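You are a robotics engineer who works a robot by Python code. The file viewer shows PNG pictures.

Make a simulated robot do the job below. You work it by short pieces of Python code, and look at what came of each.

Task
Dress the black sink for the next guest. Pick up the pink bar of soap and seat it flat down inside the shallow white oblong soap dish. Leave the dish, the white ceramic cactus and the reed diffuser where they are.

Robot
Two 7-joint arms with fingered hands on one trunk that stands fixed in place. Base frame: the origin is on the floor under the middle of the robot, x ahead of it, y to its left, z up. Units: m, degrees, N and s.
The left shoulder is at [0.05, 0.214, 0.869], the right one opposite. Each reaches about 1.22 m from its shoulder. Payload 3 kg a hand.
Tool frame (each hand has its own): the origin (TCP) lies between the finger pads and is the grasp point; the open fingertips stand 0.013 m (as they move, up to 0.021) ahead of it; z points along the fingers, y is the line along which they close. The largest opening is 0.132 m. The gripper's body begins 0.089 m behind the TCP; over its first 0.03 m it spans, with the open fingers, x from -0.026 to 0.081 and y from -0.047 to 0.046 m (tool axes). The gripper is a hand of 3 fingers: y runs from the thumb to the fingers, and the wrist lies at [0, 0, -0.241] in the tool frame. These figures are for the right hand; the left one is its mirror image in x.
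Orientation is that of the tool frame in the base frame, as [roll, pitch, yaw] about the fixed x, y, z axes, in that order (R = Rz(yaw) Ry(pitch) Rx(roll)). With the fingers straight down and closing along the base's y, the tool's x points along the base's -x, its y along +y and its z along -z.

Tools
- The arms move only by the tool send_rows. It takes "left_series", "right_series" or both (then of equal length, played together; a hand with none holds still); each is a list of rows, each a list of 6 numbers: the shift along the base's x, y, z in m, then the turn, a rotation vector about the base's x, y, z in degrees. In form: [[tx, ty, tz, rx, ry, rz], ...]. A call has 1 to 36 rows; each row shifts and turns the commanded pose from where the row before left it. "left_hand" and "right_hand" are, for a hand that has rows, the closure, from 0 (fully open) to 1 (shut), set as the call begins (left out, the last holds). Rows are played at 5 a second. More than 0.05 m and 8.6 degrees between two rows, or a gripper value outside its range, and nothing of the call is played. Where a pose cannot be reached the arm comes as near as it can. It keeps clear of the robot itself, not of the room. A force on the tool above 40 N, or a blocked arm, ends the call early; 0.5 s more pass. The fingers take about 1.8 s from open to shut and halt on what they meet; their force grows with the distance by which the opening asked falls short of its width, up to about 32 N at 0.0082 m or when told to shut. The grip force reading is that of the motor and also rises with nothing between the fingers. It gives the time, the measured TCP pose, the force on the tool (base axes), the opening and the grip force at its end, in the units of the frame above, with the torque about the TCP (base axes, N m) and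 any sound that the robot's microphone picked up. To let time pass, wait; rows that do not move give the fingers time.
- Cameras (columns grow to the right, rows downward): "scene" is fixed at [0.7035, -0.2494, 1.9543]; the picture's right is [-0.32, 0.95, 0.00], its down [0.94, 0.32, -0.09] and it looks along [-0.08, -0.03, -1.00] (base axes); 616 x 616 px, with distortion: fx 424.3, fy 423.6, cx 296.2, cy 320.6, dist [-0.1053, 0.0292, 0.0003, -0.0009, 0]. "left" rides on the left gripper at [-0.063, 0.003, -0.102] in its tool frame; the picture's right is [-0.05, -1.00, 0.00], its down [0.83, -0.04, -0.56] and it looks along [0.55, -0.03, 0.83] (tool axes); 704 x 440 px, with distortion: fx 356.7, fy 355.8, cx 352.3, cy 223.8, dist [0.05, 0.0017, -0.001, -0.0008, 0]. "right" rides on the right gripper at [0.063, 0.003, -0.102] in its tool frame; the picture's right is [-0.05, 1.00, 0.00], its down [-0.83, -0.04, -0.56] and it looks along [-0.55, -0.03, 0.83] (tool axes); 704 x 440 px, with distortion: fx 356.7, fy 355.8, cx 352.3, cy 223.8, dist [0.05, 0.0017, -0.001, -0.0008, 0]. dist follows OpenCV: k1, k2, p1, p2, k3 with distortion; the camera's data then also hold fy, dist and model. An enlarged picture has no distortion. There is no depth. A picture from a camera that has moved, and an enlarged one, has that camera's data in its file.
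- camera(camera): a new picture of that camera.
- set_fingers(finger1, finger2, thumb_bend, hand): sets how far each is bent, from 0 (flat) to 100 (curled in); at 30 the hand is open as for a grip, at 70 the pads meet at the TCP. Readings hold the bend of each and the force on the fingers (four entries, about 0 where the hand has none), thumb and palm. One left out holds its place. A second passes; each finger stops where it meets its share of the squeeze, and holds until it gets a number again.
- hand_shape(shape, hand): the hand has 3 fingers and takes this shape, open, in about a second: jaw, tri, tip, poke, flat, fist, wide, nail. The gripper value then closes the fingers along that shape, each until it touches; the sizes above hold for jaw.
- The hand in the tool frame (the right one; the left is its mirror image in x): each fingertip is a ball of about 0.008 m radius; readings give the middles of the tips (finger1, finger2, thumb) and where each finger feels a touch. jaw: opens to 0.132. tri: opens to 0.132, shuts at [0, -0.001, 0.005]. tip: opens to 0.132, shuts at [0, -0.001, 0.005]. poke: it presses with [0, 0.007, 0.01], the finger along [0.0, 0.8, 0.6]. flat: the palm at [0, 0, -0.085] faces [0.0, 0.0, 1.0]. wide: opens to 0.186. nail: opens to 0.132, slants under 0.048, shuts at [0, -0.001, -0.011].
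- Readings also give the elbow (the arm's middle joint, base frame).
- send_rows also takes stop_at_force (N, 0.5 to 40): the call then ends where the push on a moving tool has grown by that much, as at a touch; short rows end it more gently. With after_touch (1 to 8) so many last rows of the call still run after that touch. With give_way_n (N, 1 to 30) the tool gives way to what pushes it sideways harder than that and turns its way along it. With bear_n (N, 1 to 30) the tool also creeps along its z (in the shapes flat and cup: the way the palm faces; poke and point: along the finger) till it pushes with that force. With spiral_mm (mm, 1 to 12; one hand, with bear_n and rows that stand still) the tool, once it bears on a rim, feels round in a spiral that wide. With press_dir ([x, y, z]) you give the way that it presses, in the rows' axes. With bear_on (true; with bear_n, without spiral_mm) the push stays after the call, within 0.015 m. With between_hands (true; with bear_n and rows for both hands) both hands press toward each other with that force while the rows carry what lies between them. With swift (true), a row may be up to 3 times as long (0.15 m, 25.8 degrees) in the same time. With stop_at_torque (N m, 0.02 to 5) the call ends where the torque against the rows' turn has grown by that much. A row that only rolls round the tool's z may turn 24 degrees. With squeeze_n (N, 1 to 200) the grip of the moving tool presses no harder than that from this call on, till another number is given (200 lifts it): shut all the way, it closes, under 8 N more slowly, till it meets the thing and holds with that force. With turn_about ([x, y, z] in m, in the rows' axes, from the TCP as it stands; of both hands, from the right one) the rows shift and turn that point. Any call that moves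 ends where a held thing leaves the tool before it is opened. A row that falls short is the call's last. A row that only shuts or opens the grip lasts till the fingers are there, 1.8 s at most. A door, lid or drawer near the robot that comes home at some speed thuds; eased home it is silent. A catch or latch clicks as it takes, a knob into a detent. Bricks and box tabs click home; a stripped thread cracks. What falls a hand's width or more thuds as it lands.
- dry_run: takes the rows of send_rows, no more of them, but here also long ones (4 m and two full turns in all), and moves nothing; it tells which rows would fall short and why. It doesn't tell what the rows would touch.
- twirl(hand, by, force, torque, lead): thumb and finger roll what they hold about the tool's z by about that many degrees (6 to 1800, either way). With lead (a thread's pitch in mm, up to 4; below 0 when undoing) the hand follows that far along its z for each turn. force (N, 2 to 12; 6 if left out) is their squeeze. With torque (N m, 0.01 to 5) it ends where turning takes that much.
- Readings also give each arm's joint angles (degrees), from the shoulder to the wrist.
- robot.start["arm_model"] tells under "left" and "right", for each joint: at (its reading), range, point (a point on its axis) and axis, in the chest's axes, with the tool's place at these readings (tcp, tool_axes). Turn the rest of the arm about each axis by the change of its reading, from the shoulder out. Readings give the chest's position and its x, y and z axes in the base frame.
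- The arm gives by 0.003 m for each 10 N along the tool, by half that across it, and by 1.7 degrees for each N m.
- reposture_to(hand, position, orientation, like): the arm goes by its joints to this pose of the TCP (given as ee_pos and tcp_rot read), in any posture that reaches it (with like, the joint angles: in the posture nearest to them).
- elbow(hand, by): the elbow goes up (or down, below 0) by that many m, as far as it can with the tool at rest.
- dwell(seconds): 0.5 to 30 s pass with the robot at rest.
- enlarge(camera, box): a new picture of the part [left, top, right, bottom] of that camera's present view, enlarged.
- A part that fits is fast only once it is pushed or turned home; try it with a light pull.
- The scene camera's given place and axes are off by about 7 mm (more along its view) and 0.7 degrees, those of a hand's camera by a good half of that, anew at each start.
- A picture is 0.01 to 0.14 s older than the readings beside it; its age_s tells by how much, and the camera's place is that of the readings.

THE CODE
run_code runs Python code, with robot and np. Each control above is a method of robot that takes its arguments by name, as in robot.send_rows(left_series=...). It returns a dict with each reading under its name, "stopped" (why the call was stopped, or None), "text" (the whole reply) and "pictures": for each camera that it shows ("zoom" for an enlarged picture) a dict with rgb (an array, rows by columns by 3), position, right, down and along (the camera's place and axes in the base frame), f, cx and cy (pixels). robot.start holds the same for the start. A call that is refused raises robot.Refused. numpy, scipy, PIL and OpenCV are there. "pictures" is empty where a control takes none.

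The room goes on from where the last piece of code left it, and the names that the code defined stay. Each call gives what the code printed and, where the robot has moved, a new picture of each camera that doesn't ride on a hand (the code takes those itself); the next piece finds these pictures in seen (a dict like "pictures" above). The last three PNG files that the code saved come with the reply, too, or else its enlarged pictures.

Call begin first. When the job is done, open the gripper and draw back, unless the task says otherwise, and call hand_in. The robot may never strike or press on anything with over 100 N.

Request:
begin()

```text
The code runs in /workdir/runs/start0.
time: 0.0
left_ee_pos: [0.4368, 0.0103, 1.1712]
left_tcp_rot: [180.0, 0.0, 159.9]
left_ft_force: [-0.5, -0.7, -0.3]
left_moment: [-0.03, 0.0, 0.0]
left_gripper_width: 0.132
left_grasp_force: 0.1
left_shape: jaw
left_bend: [30.0, 30.0, 30.0]
left_finger forces: [0.0, 0.0, 0.0, 0.0, 0.0, 0.1]
left_fingertips: [[-0.012, 0.074, 0.0049], [0.0119, 0.0744, 0.0052], [0.0008, -0.0744, 0.004]]
left_joint angles: [-26.9, 2.2, -0.5, 18.9, 1.1, 32.6, 97.0]
left_elbow: [0.2133, 0.1255, 1.4871]
right_ee_pos: [0.3516, -0.4014, 1.2139]
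right_tcp_rot: [-179.9, 0.0, 159.8]
right_ft_force: [0.0, 0.3, 0.2]
right_moment: [-0.02, 0.01, 0.02]
right_gripper_width: 0.1318
right_grasp_force: 0.1
right_shape: jaw
right_bend: [30.0, 30.0, 30.0]
right_finger forces: [0.0, 0.0, 0.1, 0.0, 0.0, 0.0]
right_fingertips: [[0.0125, 0.0752, 0.0049], [-0.0126, 0.0737, 0.0054], [0.0005, -0.0742, 0.0038]]
right_joint angles: [28.7, -1.5, 1.7, 20.0, -3.5, 34.8, -99.1]
right_elbow: [0.1337, -0.2798, 1.5084]
chest position: [0.0, 0.0008, 0.9544]
chest axes: [[1.0, 0.0, 0.0], [0.0, 1.0, 0.0], [0.0, 0.0, 1.0]]
at 0 s; pictures: scene
```

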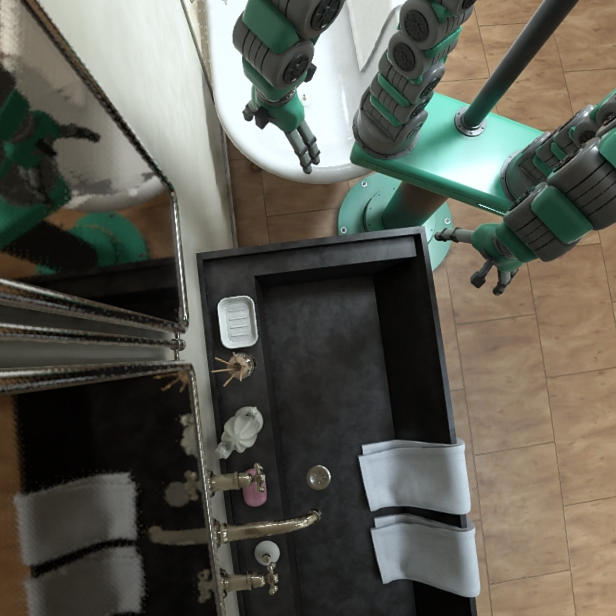

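```python
import numpy as np, cv2
from PIL import Image
print(robot.start.keys())
print(robot.start['arm_model'])
s=robot.start['pictures']['scene']
print({k:v for k,v in s.items() if k!='rgb'})
def save(p,n): Image.fromarray(np.asarray(p['rgb']).astype(np.uint8)).save(n)
z1=robot.enlarge(camera='scene',box=[180,270,330,420]); save(z1['pictures']['zoom'],'a.png')
z2=robot.enlarge(camera='scene',box=[180,410,340,570]); save(z2['pictures']['zoom'],'b.png')
print({k:v for k,v in z2['pictures']['zoom'].items() if k!='rgb'})
```

```text
dict_keys(['stopped', 'text', 'time', 'left_ee_pos', 'left_tcp_rot', 'left_ft_force', 'left_moment', 'left_gripper_width', 'left_grasp_force', 'left_shape', 'left_bend', 'left_finger forces', 'left_fingertips', 'left_joint angles', 'left_elbow', 'right_ee_pos', 'right_tcp_rot', 'right_ft_force', 'right_moment', 'right_gripper_width', 'right_grasp_force', 'right_shape', 'right_bend', 'right_finger forces', 'right_fingertips', 'right_joint angles', 'right_elbow', 'chest position', 'chest axes', 'pictures', 'arm_model'])
{'left': {'at': [-26.94, 2.16, -0.53, 18.9, 1.08, 32.64, 97.01], 'range': [[-141.0, 141.0], [-24.0, 37.0], [-36.0, 36.0], [-17.0, 37.0], [-164.0, 164.0], [-39.0, 39.0], [-172.0, 172.0]], 'point': [[0.05, 0.2138, -0.085], [0.0576, 0.2099, 0.1513], [0.0725, 0.2015, 0.3018], [0.2143, 0.1242, 0.5339], [0.2811, 0.0899, 0.5444], [0.4363, 0.0101, 0.4579], [0.4363, 0.0101, 0.3979]], 'axis': [[0.0, 0.0, 1.0], [1.3593, 2.6744, 0.0], [-1.7716, 0.9005, 0.2252], [1.8196, 3.5614, 0.0739], [-0.8808, 0.4529, -0.1379], [1.3718, 2.668, -0.0004], [0.0, 0.0001, 1.0]], 'slides': [False, False, False, False, False, False, False], 'tcp': [0.4363, 0.0101, 0.2166], 'tool_axes': [[-0.9385, 0.3453, 0.0], [0.3453, 0.9385, -0.0001], [0.0, -0.0001, -1.0]]},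 'right': {'at': [28.69, -1.48, 1.68, 20.01, -3.46, 34.78, -99.08], 'range': [[-141.0, 141.0], [-24.0, 37.0], [-36.0, 36.0], [-17.0, 37.0], [-164.0, 164.0], [-39.0, 39.0], [-172.0, 172.0]], 'point': [[0.05, -0.2137, -0.085], [0.0449, -0.2109, 0.1514], [0.0335, -0.2073, 0.3024], [0.133, -0.2779, 0.5549], [0.197, -0.3138, 0.5737], [0.3519, -0.4007, 0.5013], [0.3519, -0.4007, 0.4413]], 'axis': [[0.0, 0.0, -1.0], [1.4404, 2.6316, 0.0], [1.7491, -0.9574, 0.1546], [1.9013, 3.5115, 0.2338], [0.8449, -0.474, 0.248], [1.4678, 2.6164, 0.0], [0.0002, -0.0001, -1.0]], 'slides': [False, False, False, False, False, False, False], 'tcp': [0.3519, -0.4008, 0.2599], 'tool_axes': [[-0.9384, 0.3454, -0.0002], [0.3454, 0.9384, 0.0], [0.0002, -0.0001, -1.0]]}}
{'position': array([ 0.7035, -0.2494,  1.9543]), 'right': array([-0.3217,  0.9468,  0.    ]), 'down': array([ 0.9432,  0.3205, -0.0873]), 'along': array([-0.0826, -0.0281, -0.9962]), 'f': 424.3, 'cx': 296.2, 'cy': 320.6, 'fy': 423.6, 'dist': array([-0.1053,  0.0292,  0.0003, -0.0009,  0.    ]), 'model': 'radial', 'age_s': 0.056}
{'position': array([ 0.7035, -0.2494,  1.9543]), 'right': array([-0.3217,  0.9468,  0.    ]), 'down': array([ 0.9432,  0.3205, -0.0873]), 'along': array([-0.0826, -0.0281, -0.9962]), 'f': 1533.4, 'cx': 444.3, 'cy': -325.4, 'age_s': 0.056}
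at 0 s; pictures: a.png, b.png
```

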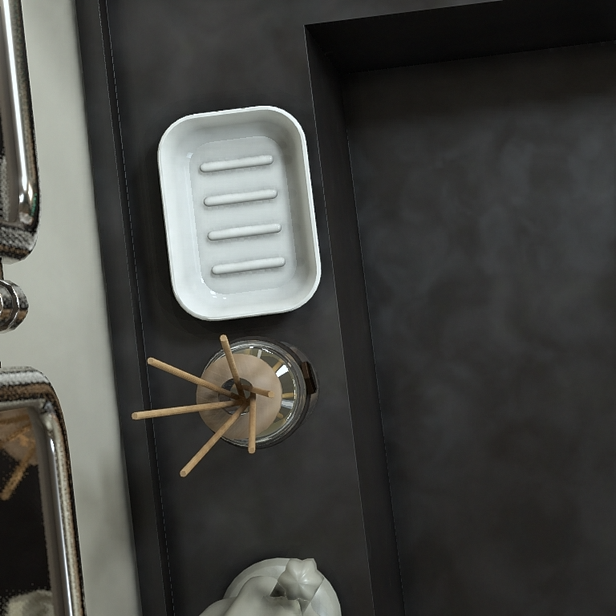

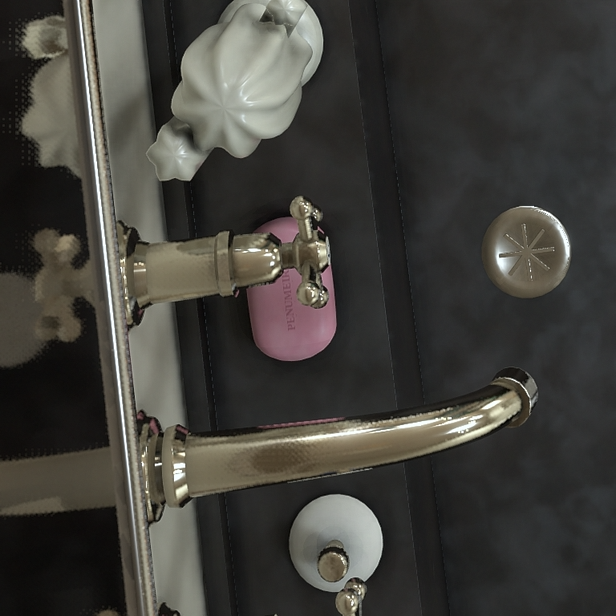

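```python
r=robot.camera(camera='right'); pr0=r['pictures']['right']; save(pr0,'a.png')
l=robot.camera(camera='left'); pl0=l['pictures']['left']; save(pl0,'b.png')
print({k:v for k,v in pr0.items() if k!='rgb'})
print({k:v for k,v in pl0.items() if k!='rgb'})
im=Image.fromarray(s['rgb']).resize((1232,1232),Image.LANCZOS); im.save('c.png')
```

```text
{'position': array([ 0.293 , -0.3758,  1.3164]), 'right': array([ 3.929e-01,  9.195e-01, -7.000e-04]), 'down': array([ 0.7643, -0.3261,  0.5564]), 'along': array([ 0.5113, -0.2192, -0.831 ]), 'f': 356.7, 'cx': 352.3, 'cy': 223.8, 'fy': 355.8, 'dist': array([ 0.05  ,  0.0017, -0.001 , -0.0008,  0.    ]), 'model': 'radial', 'age_s': 0.034}
{'position': array([ 0.4984, -0.0096,  1.2733]), 'right': array([-0.2967, -0.9549, -0.    ]), 'down': array([-0.7939,  0.2467,  0.5557]), 'along': array([-0.5307,  0.1649, -0.8314]), 'f': 356.7, 'cx': 352.3, 'cy': 223.8, 'fy': 355.8, 'dist': array([ 0.05  ,  0.0017, -0.001 , -0.0008,  0.    ]), 'model': 'radial', 'age_s': 0.052}
at 0 s; pictures: a.png, b.png, c.png
```

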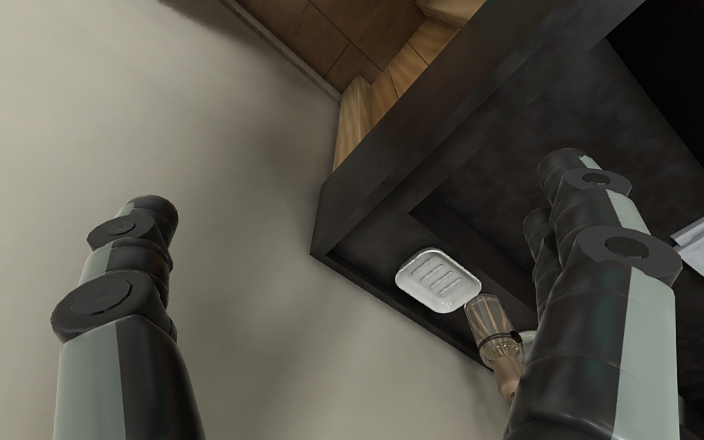

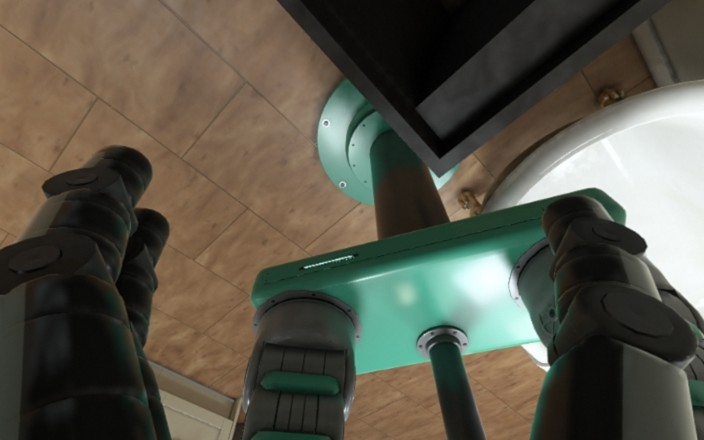

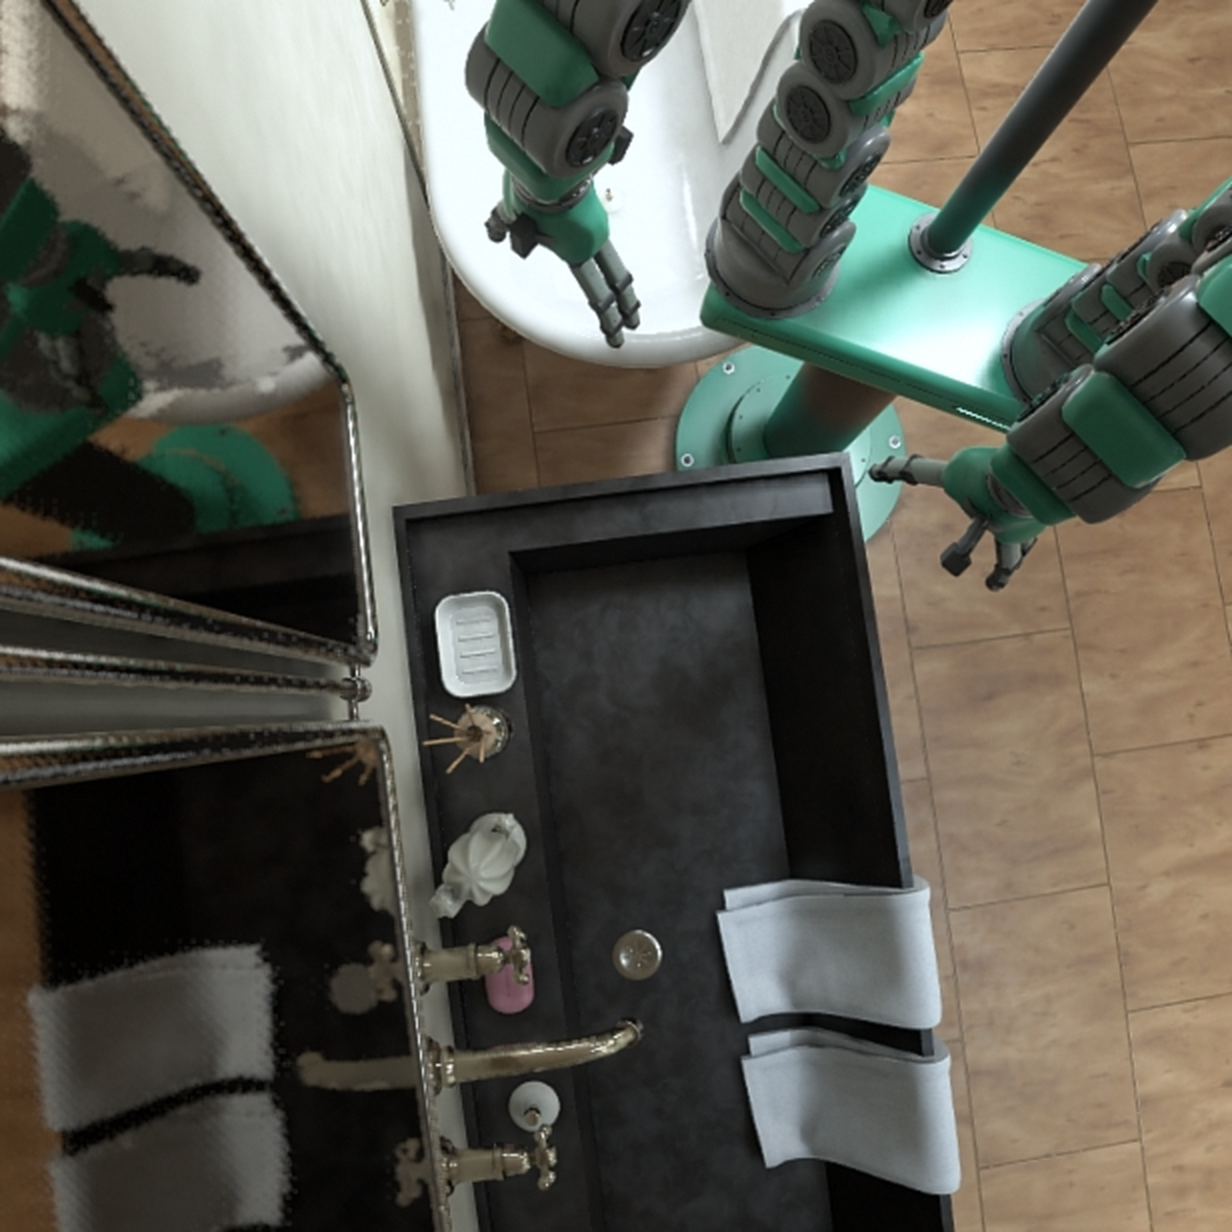

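```python
from scipy.spatial.transform import Rotation as Rot
def ray(p,u,v):
    K=np.array([[p['f'],0,p['cx']],[0,p.get('fy',p['f']),p['cy']],[0,0,1.]])
    d=p.get('dist',None)
    if d is None: d=np.zeros(5)
    x=cv2.undistortPoints(np.array([[[u,v]]],float),K,np.array(d,float))[0,0]
    w=x[0]*np.array(p['right'])+x[1]*np.array(p['down'])+np.array(p['along'])
    return np.array(p['position']),w/np.linalg.norm(w)
def proj(p,X):
    X=np.atleast_2d(X)-np.array(p['position'])
    c=np.c_[X@p['right'],X@p['down'],X@p['along']]
    K=np.array([[p['f'],0,p['cx']],[0,p.get('fy',p['f']),p['cy']],[0,0,1.]])
    d=p.get('dist',None)
    if d is None: d=np.zeros(5)
    return cv2.projectPoints(c,np.zeros(3),np.zeros(3),K,np.array(d,float))[0][:,0]
def tri(*obs):
    A=np.zeros((3,3));b=np.zeros(3);R=[]
    for p,u,v in obs:
        o,w=ray(p,u,v);M=np.eye(3)-np.outer(w,w);A+=M;b+=M@o;R.append((o,M))
    X=np.linalg.solve(A,b)
    return X.round(4),[round(np.linalg.norm(M@(X-o)),4) for o,M in R]
def atz(p,u,v,z):
    o,w=ray(p,u,v);return (o+w*(z-o[2])/w[2]).round(4)
print('corner',tri((s,197,253.5),(pr0,310,253)))
print('dish',tri((s,237.5,322),(pr0,438,281)))
print('inner corner',tri((s,255.5,276),(pr0,409,213)))
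print('front corner',tri((s,424,226.5),(pl0,440,176)))
print('left tips', proj(s,np.array([0.4368, 0.0103, 1.1712])))
```

```text
corner (array([ 0.5433, -0.5523,  0.9443]), [np.float64(0.0078), np.float64(0.0078)])
dish (array([ 0.6675, -0.4066,  0.9358]), [np.float64(0.0045), np.float64(0.0045)])
inner corner (array([ 0.546 , -0.4067,  0.9272]), [np.float64(0.0018), np.float64(0.0018)])
front corner (array([ 0.2864, -0.0489,  0.9015]), [np.float64(0.0076), np.float64(0.0076)])
left tips [[469.68038437 268.40983951]]
at 0 s; pictures: none, as the robot has not moved
```

```python
ang=np.radians(24.)
A=np.array([np.cos(ang),np.sin(ang),0]);N=np.array([-np.sin(ang),np.cos(ang),0]);Z=np.array([0,0,1.])
def W(u,v,z): return u*A+v*N+z*Z
def S(X): X=np.array(X);return np.array([X@A,X@N,X[2]]).round(4)
def Rof(rpy): return Rot.from_euler('xyz',rpy,degrees=True).as_matrix()
def Rtool(tilt,yaw=0,roll=0):
    # left hand: y along A, z tilted from down toward the wall; yaw about vertical
    t=np.radians(tilt)
    z=-N*np.sin(t)-Z*np.cos(t);y=A;x=np.cross(y,z)
    R=np.c_[x,y,z]
    return Rot.from_euler('z',yaw,degrees=True).as_matrix()@R@Rot.from_euler('z',roll,degrees=True).as_matrix()
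cmd={'left':(np.array(robot.start['left_ee_pos']),Rof(robot.start['left_tcp_rot'])),'right':(np.array(robot.start['right_ee_pos']),Rof(robot.start['right_tcp_rot']))}
last=robot.start
def rows_to(p0,R0,p,R,step=0.025,rstep=5):
    d=p-p0;rv=Rot.from_matrix(R@R0.T).as_rotvec(degrees=True)
    n=max(1,int(np.ceil(max(np.linalg.norm(d)/step,np.linalg.norm(rv)/rstep))))
    return [list(map(float,np.r_[d/n,rv/n]))]*n
def show(r,h='left'):
    print('t',r['time'],'stopped',r['stopped'],'| S',S(r[h+'_ee_pos']),'pos',r[h+'_ee_pos'],'rot',r[h+'_tcp_rot'],'F',r[h+'_ft_force'],'M',r[h+'_moment'],'w',r[h+'_gripper_width'],'gf',r[h+'_grasp_force'],'ff',r[h+'_finger forces'],'q',r[h+'_joint angles'],'elbow',S(r[h+'_elbow']))
def dry(p,R,h='left',step=0.025,rstep=5):
    rows=rows_to(*cmd[h],p,R,step,rstep)
    if len(rows)>36: rows=[list(np.sum(rows,0)/36)]*36
    r=robot.dry_run(**{h+'_series':rows});print(r['text']);return r
def go(p,R=None,h='left',step=0.025,rstep=5,**kw):
    global last
    if R is None:R=cmd[h][1]
    rows=rows_to(*cmd[h],p,R,step,rstep)
    while rows:
        r=robot.send_rows(**{h+'_series':rows[:36]},**kw);rows=rows[36:];last=r
        if r['stopped']:
            cmd[h]=(np.array(r[h+'_ee_pos']),Rof(r[h+'_tcp_rot']));show(r,h);print(r['text']);return r
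    cmd[h]=(np.array(p),R);show(r,h);return r
def cam(h='left',n=None,k=1):
    p=robot.camera(camera=h)['pictures'][h]
    if n:
        im=Image.fromarray(p['rgb']); im=im.resize((im.width*k,im.height*k),Image.LANCZOS); im.save(n)
    return p
dry(W(0.62,-0.27,1.15),Rtool(25))
```

```text
every row is in reach
left fingertips at the last pose, as now bent (base frame): [[0.749, 0.024, 1.15], [0.74, 0.044, 1.14], [0.608, -0.026, 1.146]]
at 0 s; pictures: scene
```

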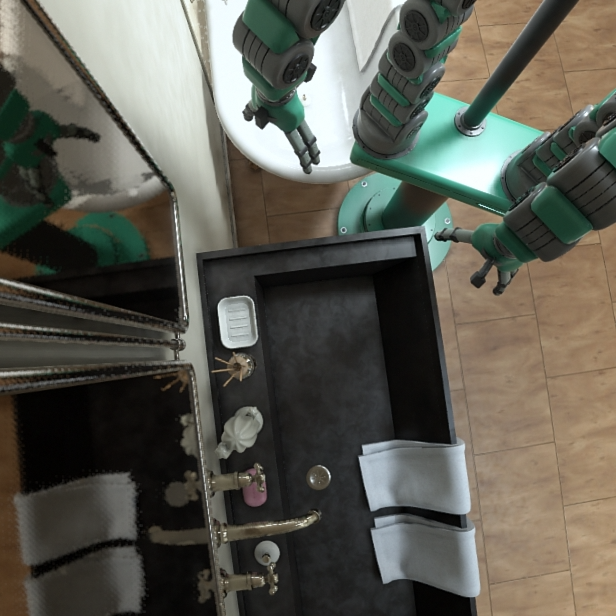

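```python
r=dry(W(0.62,-0.30,1.13),Rtool(80))
if 'every row' in r['text']:
    go(W(0.62,-0.30,1.13),Rtool(80))
    p1=cam('left','a.png',2)
```

```text
every row is in reach
left fingertips at the last pose, as now bent (base frame): [[0.757, 0.002, 1.14], [0.756, 0.005, 1.116], [0.62, -0.056, 1.128]]
t 4.3 stopped None | S [ 0.6191 -0.3002  1.1295] pos [0.6877, -0.0224, 1.1295] rot [178.8, 80.0, 112.8] F [-0.6, -0.3, -0.5] M [0.01, -0.01, 0.02] w 0.132 gf 0.0 ff [0.0, 0.1, 0.0, 0.0, 0.1, 0.1] q [-24.6, 5.7, 36.6, 22.7, 21.9, 13.4, -15.6] elbow [0.4806 0.1759 1.2505]
at 4 s; pictures: scene, a.png
```

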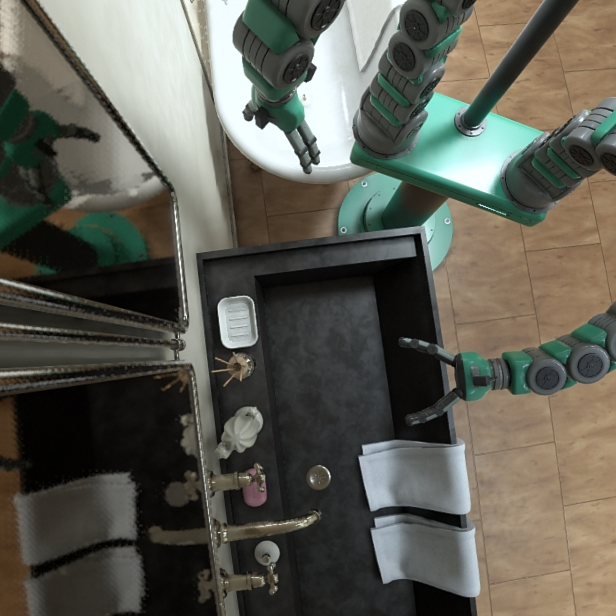

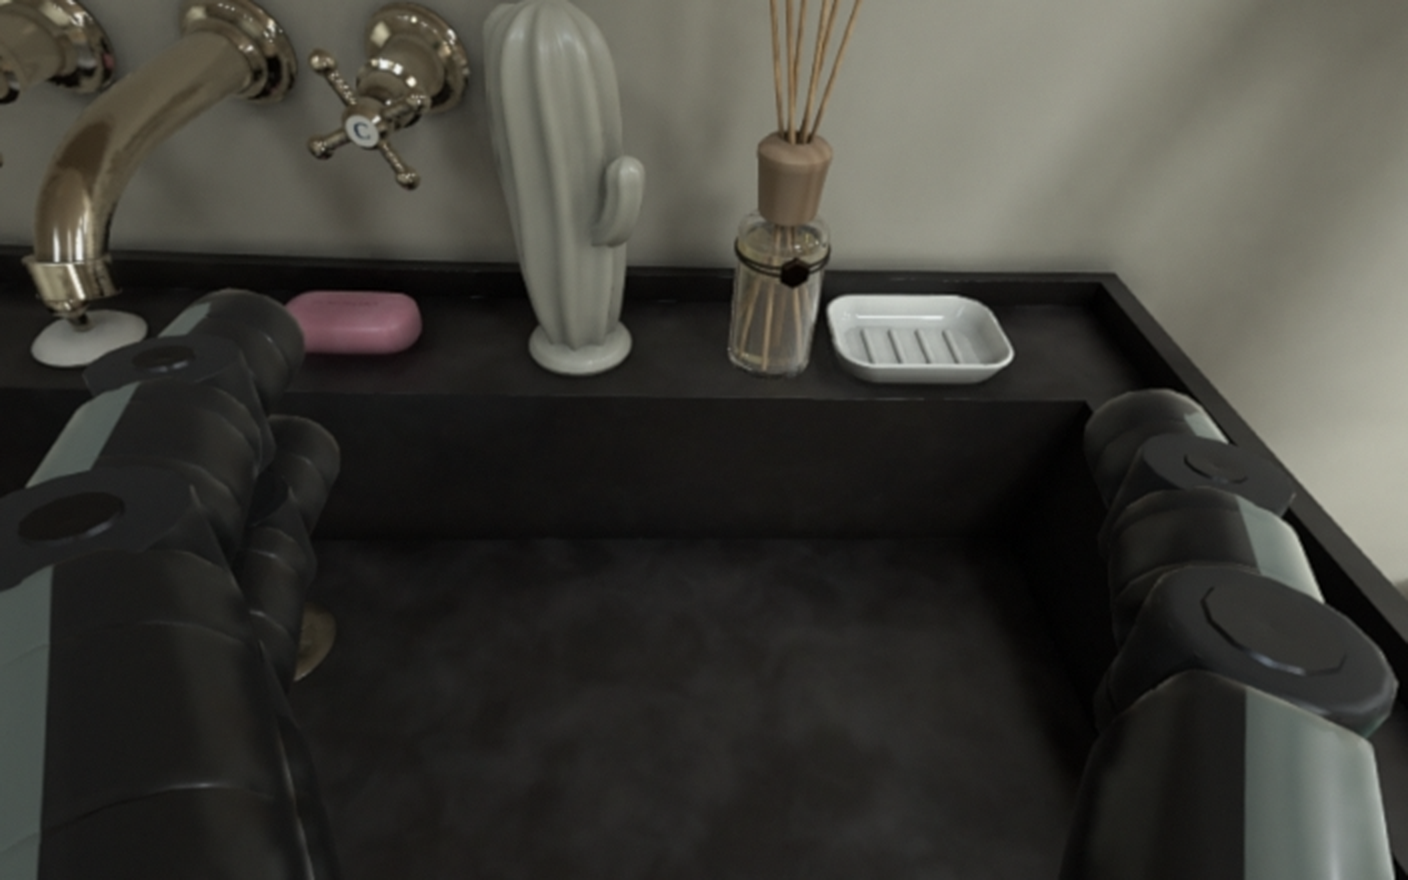

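```python
r=dry(W(0.80,-0.30,1.13),Rtool(80))
if 'every row' in r['text']:
    go(W(0.80,-0.30,1.13),Rtool(80))
    p2=cam('left','a.png',2)
```

```text
every row is in reach
left fingertips at the last pose, as now bent (base frame): [[0.922, 0.075, 1.14], [0.921, 0.079, 1.116], [0.785, 0.017, 1.128]]
t 6.4 stopped None | S [ 0.7974 -0.3026  1.1299] pos [0.8515, 0.0479, 1.1299] rot [179.0, 79.9, 112.9] F [0.0, 0.7, 0.3] M [-0.01, 0.0, -0.02] w 0.132 gf 0.1 ff [0.0, 0.1, 0.1, 0.0, 0.0, 0.0] q [-27.9, 17.5, 27.4, 8.5, 51.2, 26.7, -7.5] elbow [0.5653 0.0657 1.2266]
at 6 s; pictures: scene, a.png
```

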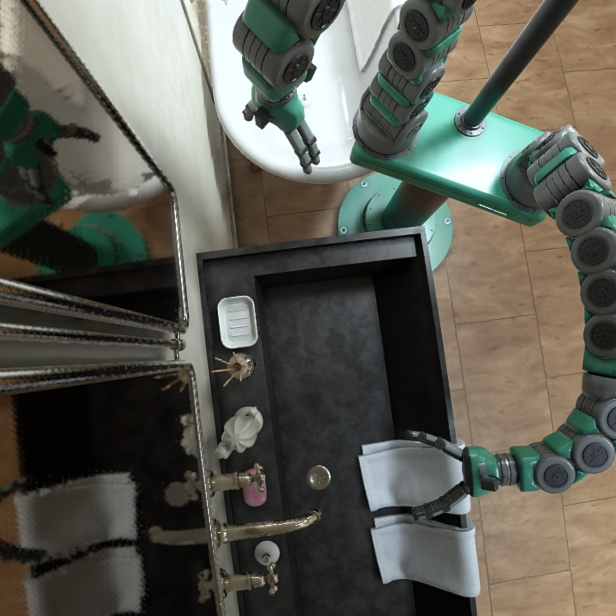

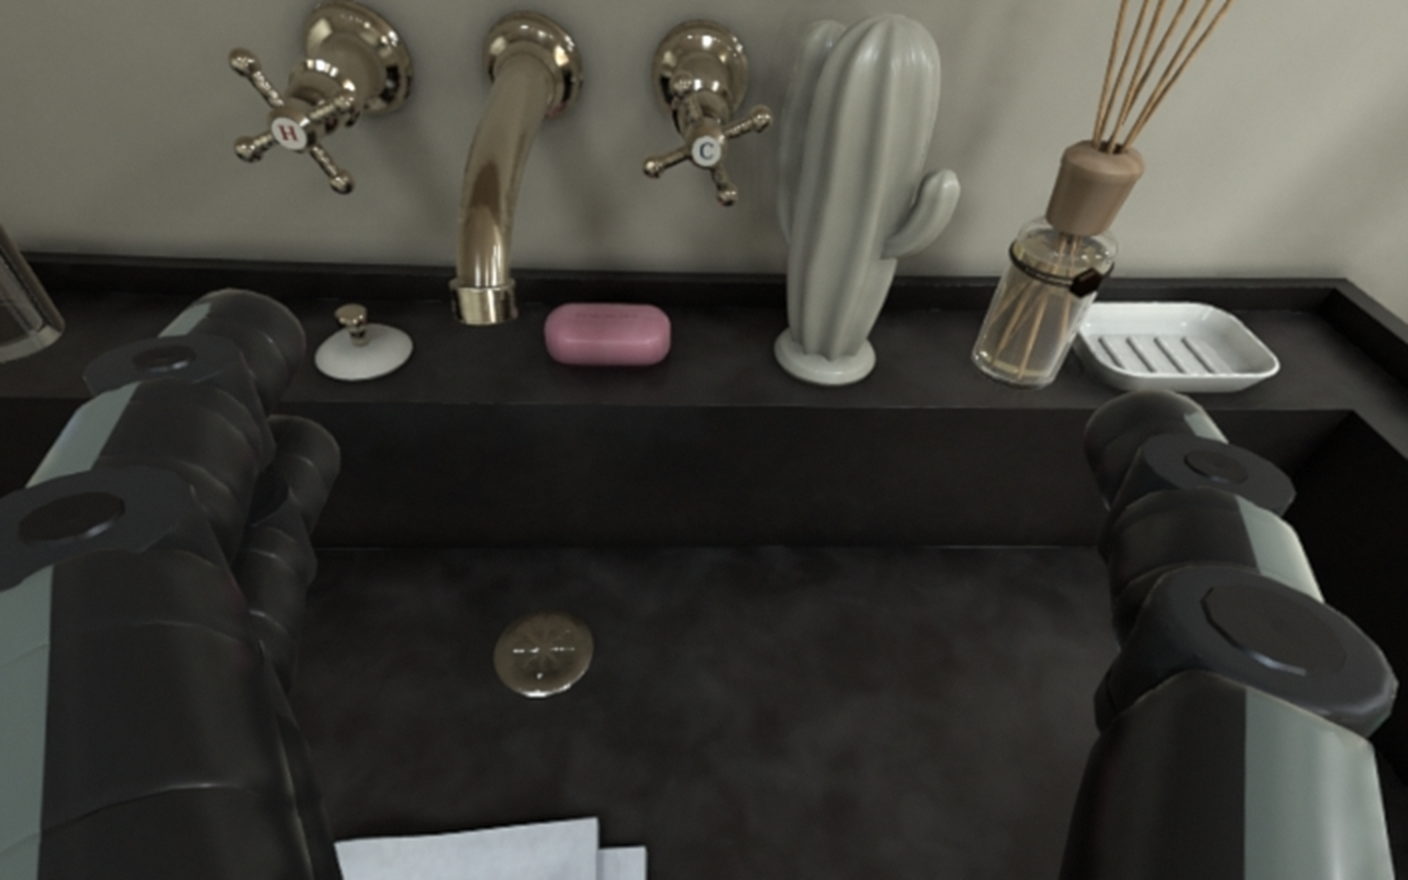

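```python
def T(name,*obs):
    X,e=tri(*obs);print(name,S(X),[float(x) for x in e]);return X
def h(p,u,v): return (p,(u-0.5)/2,(v-0.5)/2)
zb=z2['pictures']['zoom'];za=z1['pictures']['zoom']
T('C',h(p1,362,131),h(p2,706,151))
T('C low knob',h(p1,407,179),h(p2,727,195))
T('C left knob',h(p1,319,147),h(p2,653,167))
T('C top knob',h(p1,321,62),h(p2,682,85))
T('spout end',h(p1,78,296),h(p2,486,312))
T('soap text',h(p1,350,304),h(p2,607,315))
T('soap text 3',h(p1,350,304),h(p2,607,315),(zb,290,289))
T('corner',h(p1,1115,273),h(p2,1345,279))
T('corner3',h(p1,1115,273),h(p2,1345,279),(s,197,253.5))
T('inner corner',h(p1,1087,402),h(p2,1353,410))
T('inner corner3',h(p1,1087,402),h(p2,1353,410),(za,304,25))
T('cactus top',h(p1,540,5),h(p2,890,22))
T('cactus arm',h(p1,626,160),h(p2,944,174))
T('cactus base',h(p1,580,348),h(p2,825,358))
T('diff top',h(p1,795,143),h(p2,1105,151))
T('plug',h(p1,90,338),h(p2,364,351))
T('spout root',h(p1,238,48),h(p2,533,65))
print('drain',T('drain',h(p2,543,652),(zb,525,251)))
T('towel corner',h(p2,597,819),(s,362,445))
```

```text
C [ 0.7963 -0.5955  1.0609] [0.001, 0.001]
C low knob [ 0.7832 -0.6043  1.0336] [0.0014, 0.0014]
C left knob [ 0.8247 -0.6026  1.0481] [0.001, 0.001]
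C top knob [ 0.8099 -0.6032  1.0896] [0.001, 0.001]
spout end [ 0.8954 -0.4951  1.0196] [0.0025, 0.0025]
soap text [ 0.8599 -0.6427  0.9247] [0.0017, 0.0017]
soap text 3 [ 0.8537 -0.6414  0.9246] [0.0052, 0.0065, 0.0111]
corner [ 0.2823 -0.7351  0.9244] [0.0013, 0.0013]
corner3 [ 0.2689 -0.7434  0.9188] [0.0068, 0.0042, 0.0105]
inner corner [ 0.3443 -0.6005  0.899 ] [0.0017, 0.0017]
inner corner3 [ 0.3317 -0.6079  0.8917] [0.006, 0.0037, 0.0085]
cactus top [ 0.7054 -0.6329  1.1144] [0.0012, 0.0012]
cactus arm [ 0.6625 -0.6128  1.0477] [0.0011, 0.0011]
cactus base [ 0.7022 -0.6347  0.9022] [0.0014, 0.0014]
diff top [ 0.5664 -0.6366  1.0535] [0.0018, 0.0018]
plug [ 1.0249 -0.6184  0.9018] [0.0014, 0.0014]
spout root [ 0.9047 -0.7034  1.0637] [0.0021, 0.0021]
drain [ 0.8909 -0.4839  0.7407] [0.0065, 0.0065]
drain [ 1.0107 -0.0797  0.7407]
towel corner [ 0.8214 -0.3594  0.7663] [0.0222, 0.0222]
at 6 s; pictures: none, as the robot has not moved
```

```python
zh=robot.enlarge(camera='scene',box=[396,390,596,590])['pictures']['zoom'];save(zh,'a.png')
zs=robot.enlarge(camera='left',box=[220,120,380,220])['pictures']['zoom'];save(zs,'b.png')
zr=robot.enlarge(camera='scene',box=[220,0,380,180])['pictures']['zoom'];save(zr,'c.png')
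print({k:v for k,v in zs.items() if k!='rgb'},zs['rgb'].shape)
print({k:v for k,v in zh.items() if k!='rgb'},zh['rgb'].shape)
```

```text
{'position': array([0.8193, 0.1307, 1.2101]), 'right': array([-0.9097, -0.4124,  0.0489]), 'down': array([-0.3174,  0.6146, -0.7221]), 'along': array([ 0.2677, -0.6725, -0.69  ]), 'f': 1579.0, 'cx': 581.2, 'cy': 458.1, 'age_s': 0.055} (442, 704, 3)
{'position': array([ 0.7035, -0.2494,  1.9543]), 'right': array([-0.3217,  0.9468,  0.    ]), 'down': array([ 0.9432,  0.3205, -0.0873]), 'along': array([-0.0826, -0.0281, -0.9962]), 'f': 1158.3, 'cx': -275.1, 'cy': -187.9, 'age_s': 0.059} (616, 616, 3)
at 6 s; pictures: a.png, b.png, c.png
```

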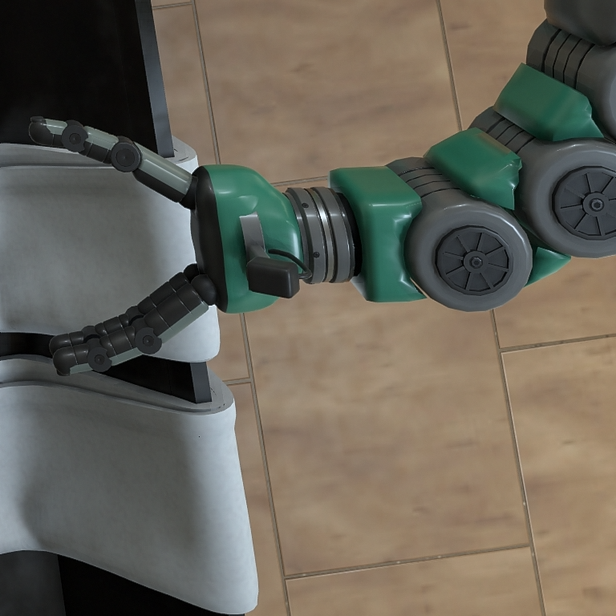

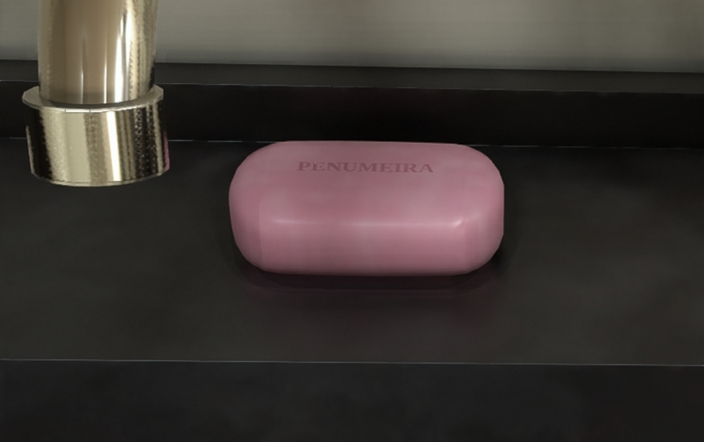

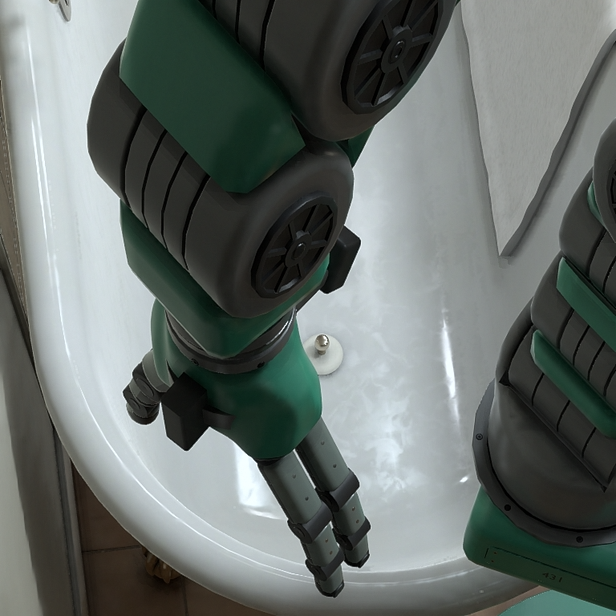

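```python
for n,(u,v) in dict(top=(232,106),bot=(250,320),left=(164,220),right=(313,205),r1a=(201,167),r1b=(272,159),r4a=(212,270),r4b=(285,262)).items():
    print('dish',n,S(atz(za,u,v,0.915)))
for n,(u,v) in dict(top=(284,218),bot=(297,361),left=(248,300),right=(335,295),left2=(250,325),right2=(337,322)).items():
    print('soap',n,S(atz(zb,u,v,0.911)))
for n,(u,v) in dict(l=(229,200),r=(504,203)).items():
    print('soap',n,S(atz(zs,u,v,0.911)))
for n,(u,v) in dict(l=(0,359),r=(703,366),bl=(0,137),br=(703,151)).items():
    print('ledge',n,S(atz(zs,u,v,0.897)))
for sh in ['tip','tri','jaw']:
    r=robot.hand_shape(shape=sh,hand='left');print(sh,r['left_fingertips'],r['left_gripper_width'],r['left_bend'])
    r=robot.send_rows(left_series=[[0]*6]*3,left_hand=0.33);print(r['left_fingertips'],r['left_gripper_width'],r['left_bend'])
    if sh!='tri': cam('left',sh+'.png')
zh=robot.enlarge(camera='scene',box=[396,420,516,540])['pictures']['zoom'];save(zh,'a.png')
```

```text
dish top [ 0.3753 -0.649   0.915 ]
dish bot [ 0.5061 -0.6484  0.915 ]
dish left [ 0.441  -0.6955  0.915 ]
dish right [ 0.4402 -0.6048  0.915 ]
dish r1a [ 0.4108 -0.6707  0.915 ]
dish r1b [ 0.4099 -0.6273  0.915 ]
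dish r4a [ 0.4739 -0.6689  0.915 ]
dish r4b [ 0.4731 -0.6245  0.915 ]
soap top [ 0.8004 -0.6444  0.911 ]
soap bot [ 0.8924 -0.6434  0.911 ]
soap left [ 0.8507 -0.6723  0.911 ]
soap right [ 0.8527 -0.6149  0.911 ]
soap left2 [ 0.8667 -0.6722  0.911 ]
soap right2 [ 0.8701 -0.6151  0.911 ]
soap l [ 0.9044 -0.6421  0.911 ]
soap r [ 0.8153 -0.6474  0.911 ]
ledge l [ 0.9628 -0.5748  0.897 ]
ledge r [ 0.7512 -0.5852  0.897 ]
ledge bl [ 0.9951 -0.6944  0.897 ]
ledge br [ 0.7452 -0.7061  0.897 ]
tip [[-0.012, 0.074, 0.0049], [0.0119, 0.0744, 0.0052], [0.0008, -0.0744, 0.004]] 0.132 [30.0, 30.0, 30.0]
[[-0.0118, 0.0505, 0.0064], [0.0124, 0.0509, 0.0059], [0.0001, -0.0531, 0.0041]] 0.0857 [44.0, 44.0, 45.0]
tri [[-0.0124, 0.074, 0.0048], [0.0116, 0.0743, 0.0053], [0.0006, -0.0742, 0.0048]] 0.132 [30.0, 30.0, 31.0]
[[-0.0125, 0.0524, 0.0064], [0.012, 0.0523, 0.0059], [0.0007, -0.0536, 0.0045]] 0.0876 [43.0, 43.0, 44.0]
jaw [[-0.0119, 0.0738, 0.0062], [0.0117, 0.0745, 0.0059], [-0.0006, -0.0761, 0.0047]] 0.1319 [30.0, 30.0, 31.0]
[[-0.0122, 0.0521, 0.0052], [0.0112, 0.0524, 0.0065], [0.0001, -0.0538, 0.0037]] 0.0884 [43.0, 43.0, 44.0]
at 14 s; pictures: scene, tip.png, jaw.png, a.png
```

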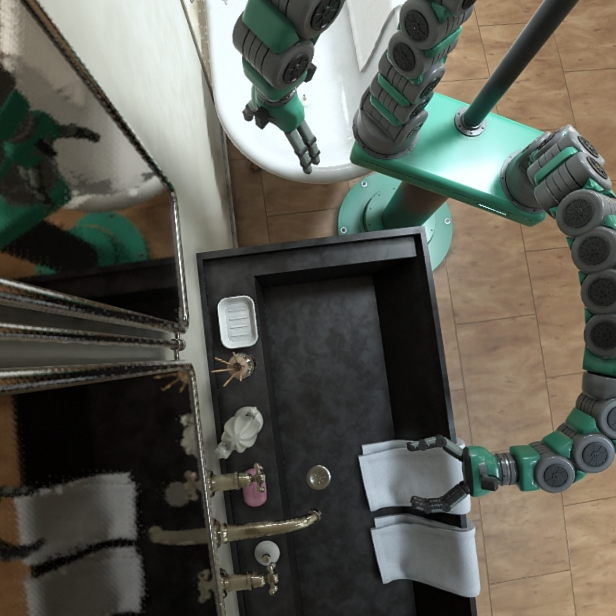

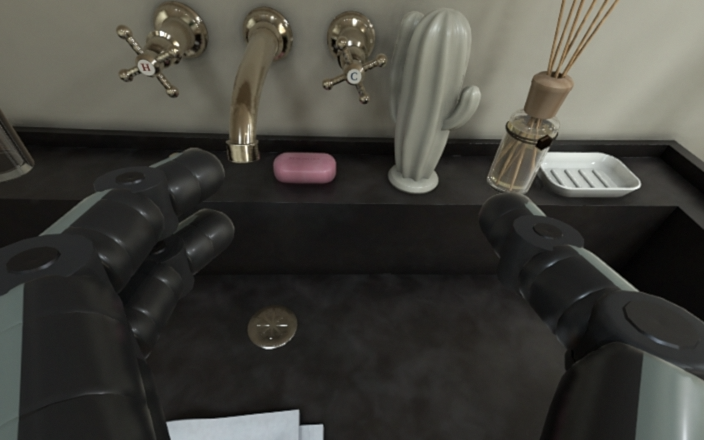

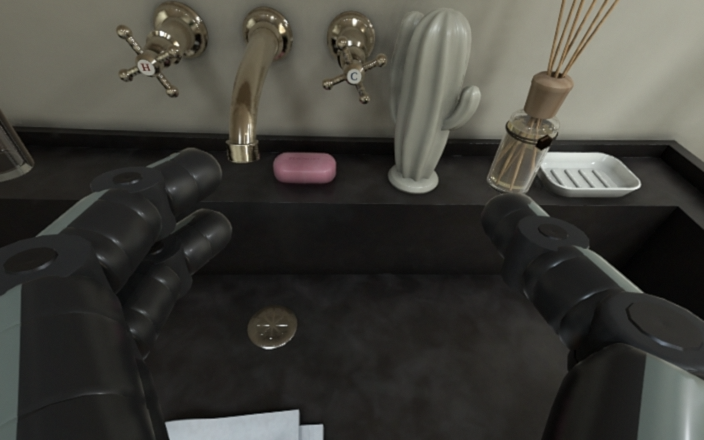

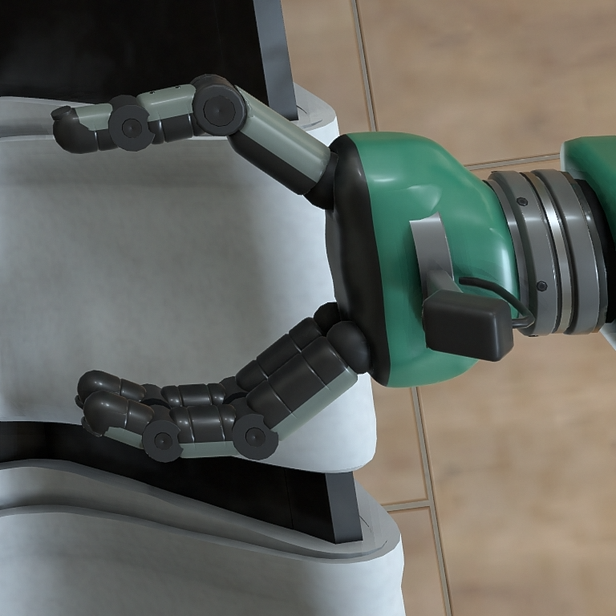

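```python
def atu(p,u,v,U):
    o,w=ray(p,u,v);return o+w*(U-o@A)/(w@A)
for q in [(238,48),(190,75),(150,100),(120,130),(95,160),(80,195),(72,230),(72,265),(78,296)]:
    print(q,S(atu(*h(p1,*q),0.90)), (proj(p2,atu(*h(p1,*q),0.90))[0]*2).round())
print('ledge edge scene',S(atz(za,304,25,0.897)),S(atz(za,368,616,0.897)),S(atz(zb,350,0,0.897)),S(atz(zb,420,616,0.897)))
print('ledge edge p1',[S(atz(*h(p1,*q),0.897)) for q in [(310,393),(700,398),(1087,402)]])
print('ledge edge p2',[S(atz(*h(p2,*q),0.897)) for q in [(10,397),(700,405),(1353,410)]])
for tilt in [35,45,55]:
  for yaw in [15]:
    print(tilt,yaw)
    rows=rows_to(*cmd['right'],W(0.5,-0.42,1.15),Rtool(tilt,yaw),0.05,8)+rows_to(W(0.5,-0.42,1.15),Rtool(tilt,yaw),W(0.76,-0.52,0.95),Rtool(tilt,yaw),0.04)+rows_to(W(0.76,-0.52,0.95),Rtool(tilt,yaw),W(0.858,-0.643,0.915),Rtool(tilt,yaw))
    r=robot.dry_run(right_series=rows);print(len(rows),r['text'])
print(r.keys())
```

```text
(238, 48) [ 0.9    -0.6947  1.0641] [538.  73.]
(190, 75) [ 0.9    -0.6405  1.065 ] [521. 102.]
(150, 100) [ 0.9    -0.6016  1.0646] [508. 129.]
(120, 130) [ 0.9    -0.5723  1.0604] [497. 160.]
(95, 160) [ 0.9    -0.5485  1.0555] [488. 190.]
(80, 195) [ 0.9    -0.53    1.0472] [483. 225.]
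(72, 230) [ 0.9    -0.5156  1.0376] [479. 259.]
(72, 265) [ 0.9    -0.5051  1.0261] [478. 293.]
(78, 296) [ 0.9    -0.4985  1.0143] [479. 322.]
ledge edge scene [ 0.3258 -0.6026  0.897 ] [ 0.6901 -0.5939  0.897 ] [ 0.6642 -0.5896  0.897 ] [ 1.0656 -0.578   0.897 ]
ledge edge p1 [array([ 0.8692, -0.5755,  0.897 ]), array([ 0.6145, -0.588 ,  0.897 ]), array([ 0.3437, -0.6003,  0.897 ])]
ledge edge p2 [array([ 1.2135, -0.5622,  0.897 ]), array([ 0.7923, -0.5843,  0.897 ]), array([ 0.3393, -0.6058,  0.897 ])]
35 15
24 right hand would fall short: row 19, 20, 21, 22, 23, 24 (row 19: the arm can't take that pose from this posture; short by 0.02 m and 0.0 degrees; no clear posture reaches the last pose from here; it does with the tool turned by [15.0, -19.0, 17.0] degrees about the base axes)
right fingertips at the last pose, as now bent (base frame): [[1.098, -0.186, 0.904], [1.111, -0.202, 0.918], [0.989, -0.287, 0.912]]
45 15
24 right hand would fall short: row 17, 18, 19, 20, 21, 22 (row 17: the arm would meet the other arm; short by 0.009 m and 0.0 degrees; no clear posture reaches the last pose from here; it does with the tool turned by [13.0, -16.0, 21.0] degrees about the base axes)
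right fingertips at the last pose, as now bent (base frame): [[1.1, -0.188, 0.903], [1.11, -0.201, 0.92], [0.989, -0.288, 0.912]]
55 15
24 right hand would fall short: row 17, 18, 19, 20, 21, 22, 23, 24 (row 17: the arm would meet the other arm; short by 0.007 m and 0.0 degrees; no clear posture reaches the last pose from here; it does with the tool turned by [5.0, -7.0, 12.0] degrees about the base axes)
right fingertips at the last pose, as now bent (base frame): [[1.101, -0.19, 0.902], [1.11, -0.2, 0.922], [0.989, -0.288, 0.913]]
dict_keys(['stopped', 'text', 'right hand would fall short', 'right fingertips at the last pose, as now bent (base frame)', 'pictures'])
at 14 s; pictures: scene
```

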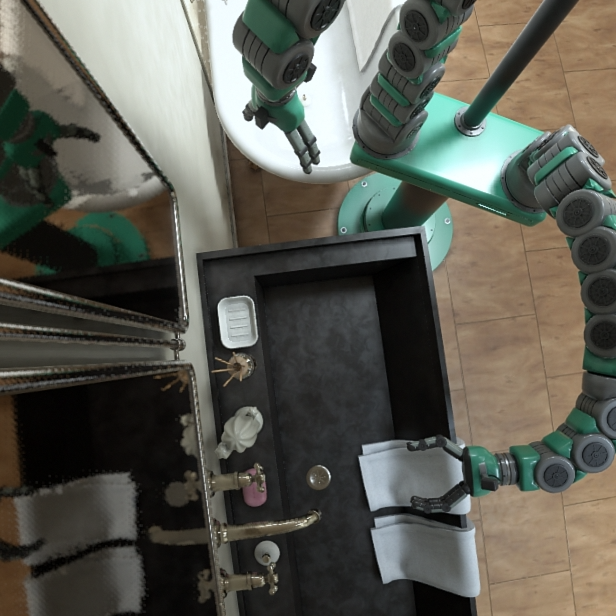

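```python
G=W(0.858,-0.643,0.916)
def scan(hh,via,tilts,yaws,roll=0):
    for tilt in tilts:
        for yaw in yaws:
            R=Rtool(tilt,yaw,roll)
            rows=rows_to(*cmd[hh],via,R,0.1,30)+rows_to(via,R,G,R,0.1)
            r=robot.dry_run(**{hh+'_series':rows});t=r['text'].split('\n')[0]
            print(hh,tilt,yaw,roll,len(rows),t[:260])
scan('left',W(0.7,-0.45,1.0),[45,60,75],[15,30,45])
go(W(0.62,-0.05,1.2),Rtool(80))
scan('right',W(0.6,-0.45,1.05),[45,55,65,75],[15,25,35,45])
```

```text
left 45 15 0 6 left hand would fall short: row 5, 6 (row 5: the arm can't take that pose from this posture; short by 0.036 m and 0.0 degrees; no clear posture reaches the last pose from here)
left 45 30 0 6 left hand would fall short: row 5, 6 (row 5: the arm can't take that pose from this posture; short by 0.013 m and 0.0 degrees; no clear posture reaches the last pose from here)
left 45 45 0 6 left hand would fall short: row 5, 6 (row 5: the arm can't take that pose from this posture; short by 0.009 m and 0.0 degrees; no clear posture reaches the last pose from here)
left 60 15 0 6 left hand would fall short: row 6 (row 6: the arm can't take that pose from this posture; short by 0.075 m and 0.0 degrees; no clear posture reaches the last pose from here)
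left 60 30 0 6 left hand would fall short: row 6 (row 6: the arm can't take that pose from this posture; short by 0.045 m and 0.0 degrees; no clear posture reaches the last pose from here)
left 60 45 0 6 left hand would fall short: row 6 (row 6: joint 5 at its end (1 is at the shoulder); short by 0.051 m and 0.0 degrees; no clear posture reaches the last pose from here)
left 75 15 0 6 left hand would fall short: row 6 (row 6: the arm can't take that pose from this posture; short by 0.047 m and 0.0 degrees; no clear posture reaches the last pose from here)
left 75 30 0 6 left hand would fall short: row 6 (row 6: the arm can't take that pose from this posture; short by 0.016 m and 0.0 degrees; no clear posture reaches the last pose from here; it does with the tool turned by [-4.0, -10.0, 10.0] degrees about the base axes)
left 75 45 0 6 left hand would fall short: row 3, 4, 6 (row 3: joint 5 at its end (1 is at the shoulder); short by 0.025 m and 6.0 degrees; no clear posture reaches the last pose from here)
t 17.5 stopped None | S [ 0.6183 -0.0478  1.1998] pos [0.5843, 0.2078, 1.1998] rot [178.6, 80.1, 112.8] F [-0.3, 0.7, 0.2] M [0.01, 0.0, -0.01] w 0.0884 gf 0.0 ff [0.1, 0.0, 0.0, 0.0, 0.0, 0.1] q [11.0, 4.2, 29.8, 23.8, 24.0, 23.5, -12.8] elbow [0.4034 0.3448 1.317 ]
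right 45 15 0 9 right hand would fall short: row 8, 9 (row 8: the arm can't take that pose from this posture; short by 0.006 m and 0.0 degrees; no clear posture reaches the last pose from here; it does with the tool turned by [13.0, -16.0, 21.0] degrees about the base axes)
right 45 25 0 9 right hand would fall short: row 9 (row 9: the arm can't take that pose from this posture; short by 0.054 m and 0.0 degrees; no clear posture reaches the last pose from here; it does with the tool turned by [8.0, -7.0, 11.0] degrees about the base axes)
right 45 35 0 9 right hand would fall short: row 9 (row 9: the arm can't take that pose from this posture; short by 0.026 m and 0.0 degrees; no clear posture reaches the last pose from here; it does with the tool turned by [9.0, -5.0, 11.0] degrees about the base axes)
right 45 45 0 9 right hand would fall short: row 9 (row 9: the arm can't take that pose from this posture; short by 0.004 m and 0.0 degrees; no clear posture reaches the last pose from here; it does with the tool turned by [10.0, -4.0, 11.0] degrees about the base axes)
right 55 15 0 9 right hand would fall short: row 9 (row 9: the arm can't take that pose from this posture; short by 0.066 m and 0.0 degrees; no clear posture reaches the last pose from here; it does with the tool turned by [5.0, -7.0, 12.0] degrees about the base axes)
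right 55 25 0 9 right hand would fall short: row 9 (row 9: the arm can't take that pose from this posture; short by 0.023 m and 0.0 degrees; no clear posture reaches the last pose from here; it does with the tool turned by [6.0, -6.0, 12.0] degrees about the base axes)
right 55 35 0 9 every row is in reach
right 55 45 0 9 every row is in reach
right 65 15 0 9 right hand would fall short: row 9 (row 9: the arm can't take that pose from this posture; short by 0.046 m and 0.0 degrees; no clear posture reaches the last pose from here; it does with the tool turned by [4.0, -5.0, 14.0] degrees about the base axes)
right 65 25 0 9 every row is in reach
right 65 35 0 9 every row is in reach
right 65 45 0 9 every row is in reach
right 75 15 0 9 right hand would fall short: row 9 (row 9: the arm can't take that pose from this posture; short by 0.037 m and 0.0 degrees; no clear posture reaches the last pose from here; it does with the tool turned by [10.0, 5.0, 10.0] degrees about the base axes)
right 75 25 0 9 every row is in reach
right 75 35 0 9 every row is in reach
right 75 45 0 9 every row is in reach
at 17 s; pictures: scene
```

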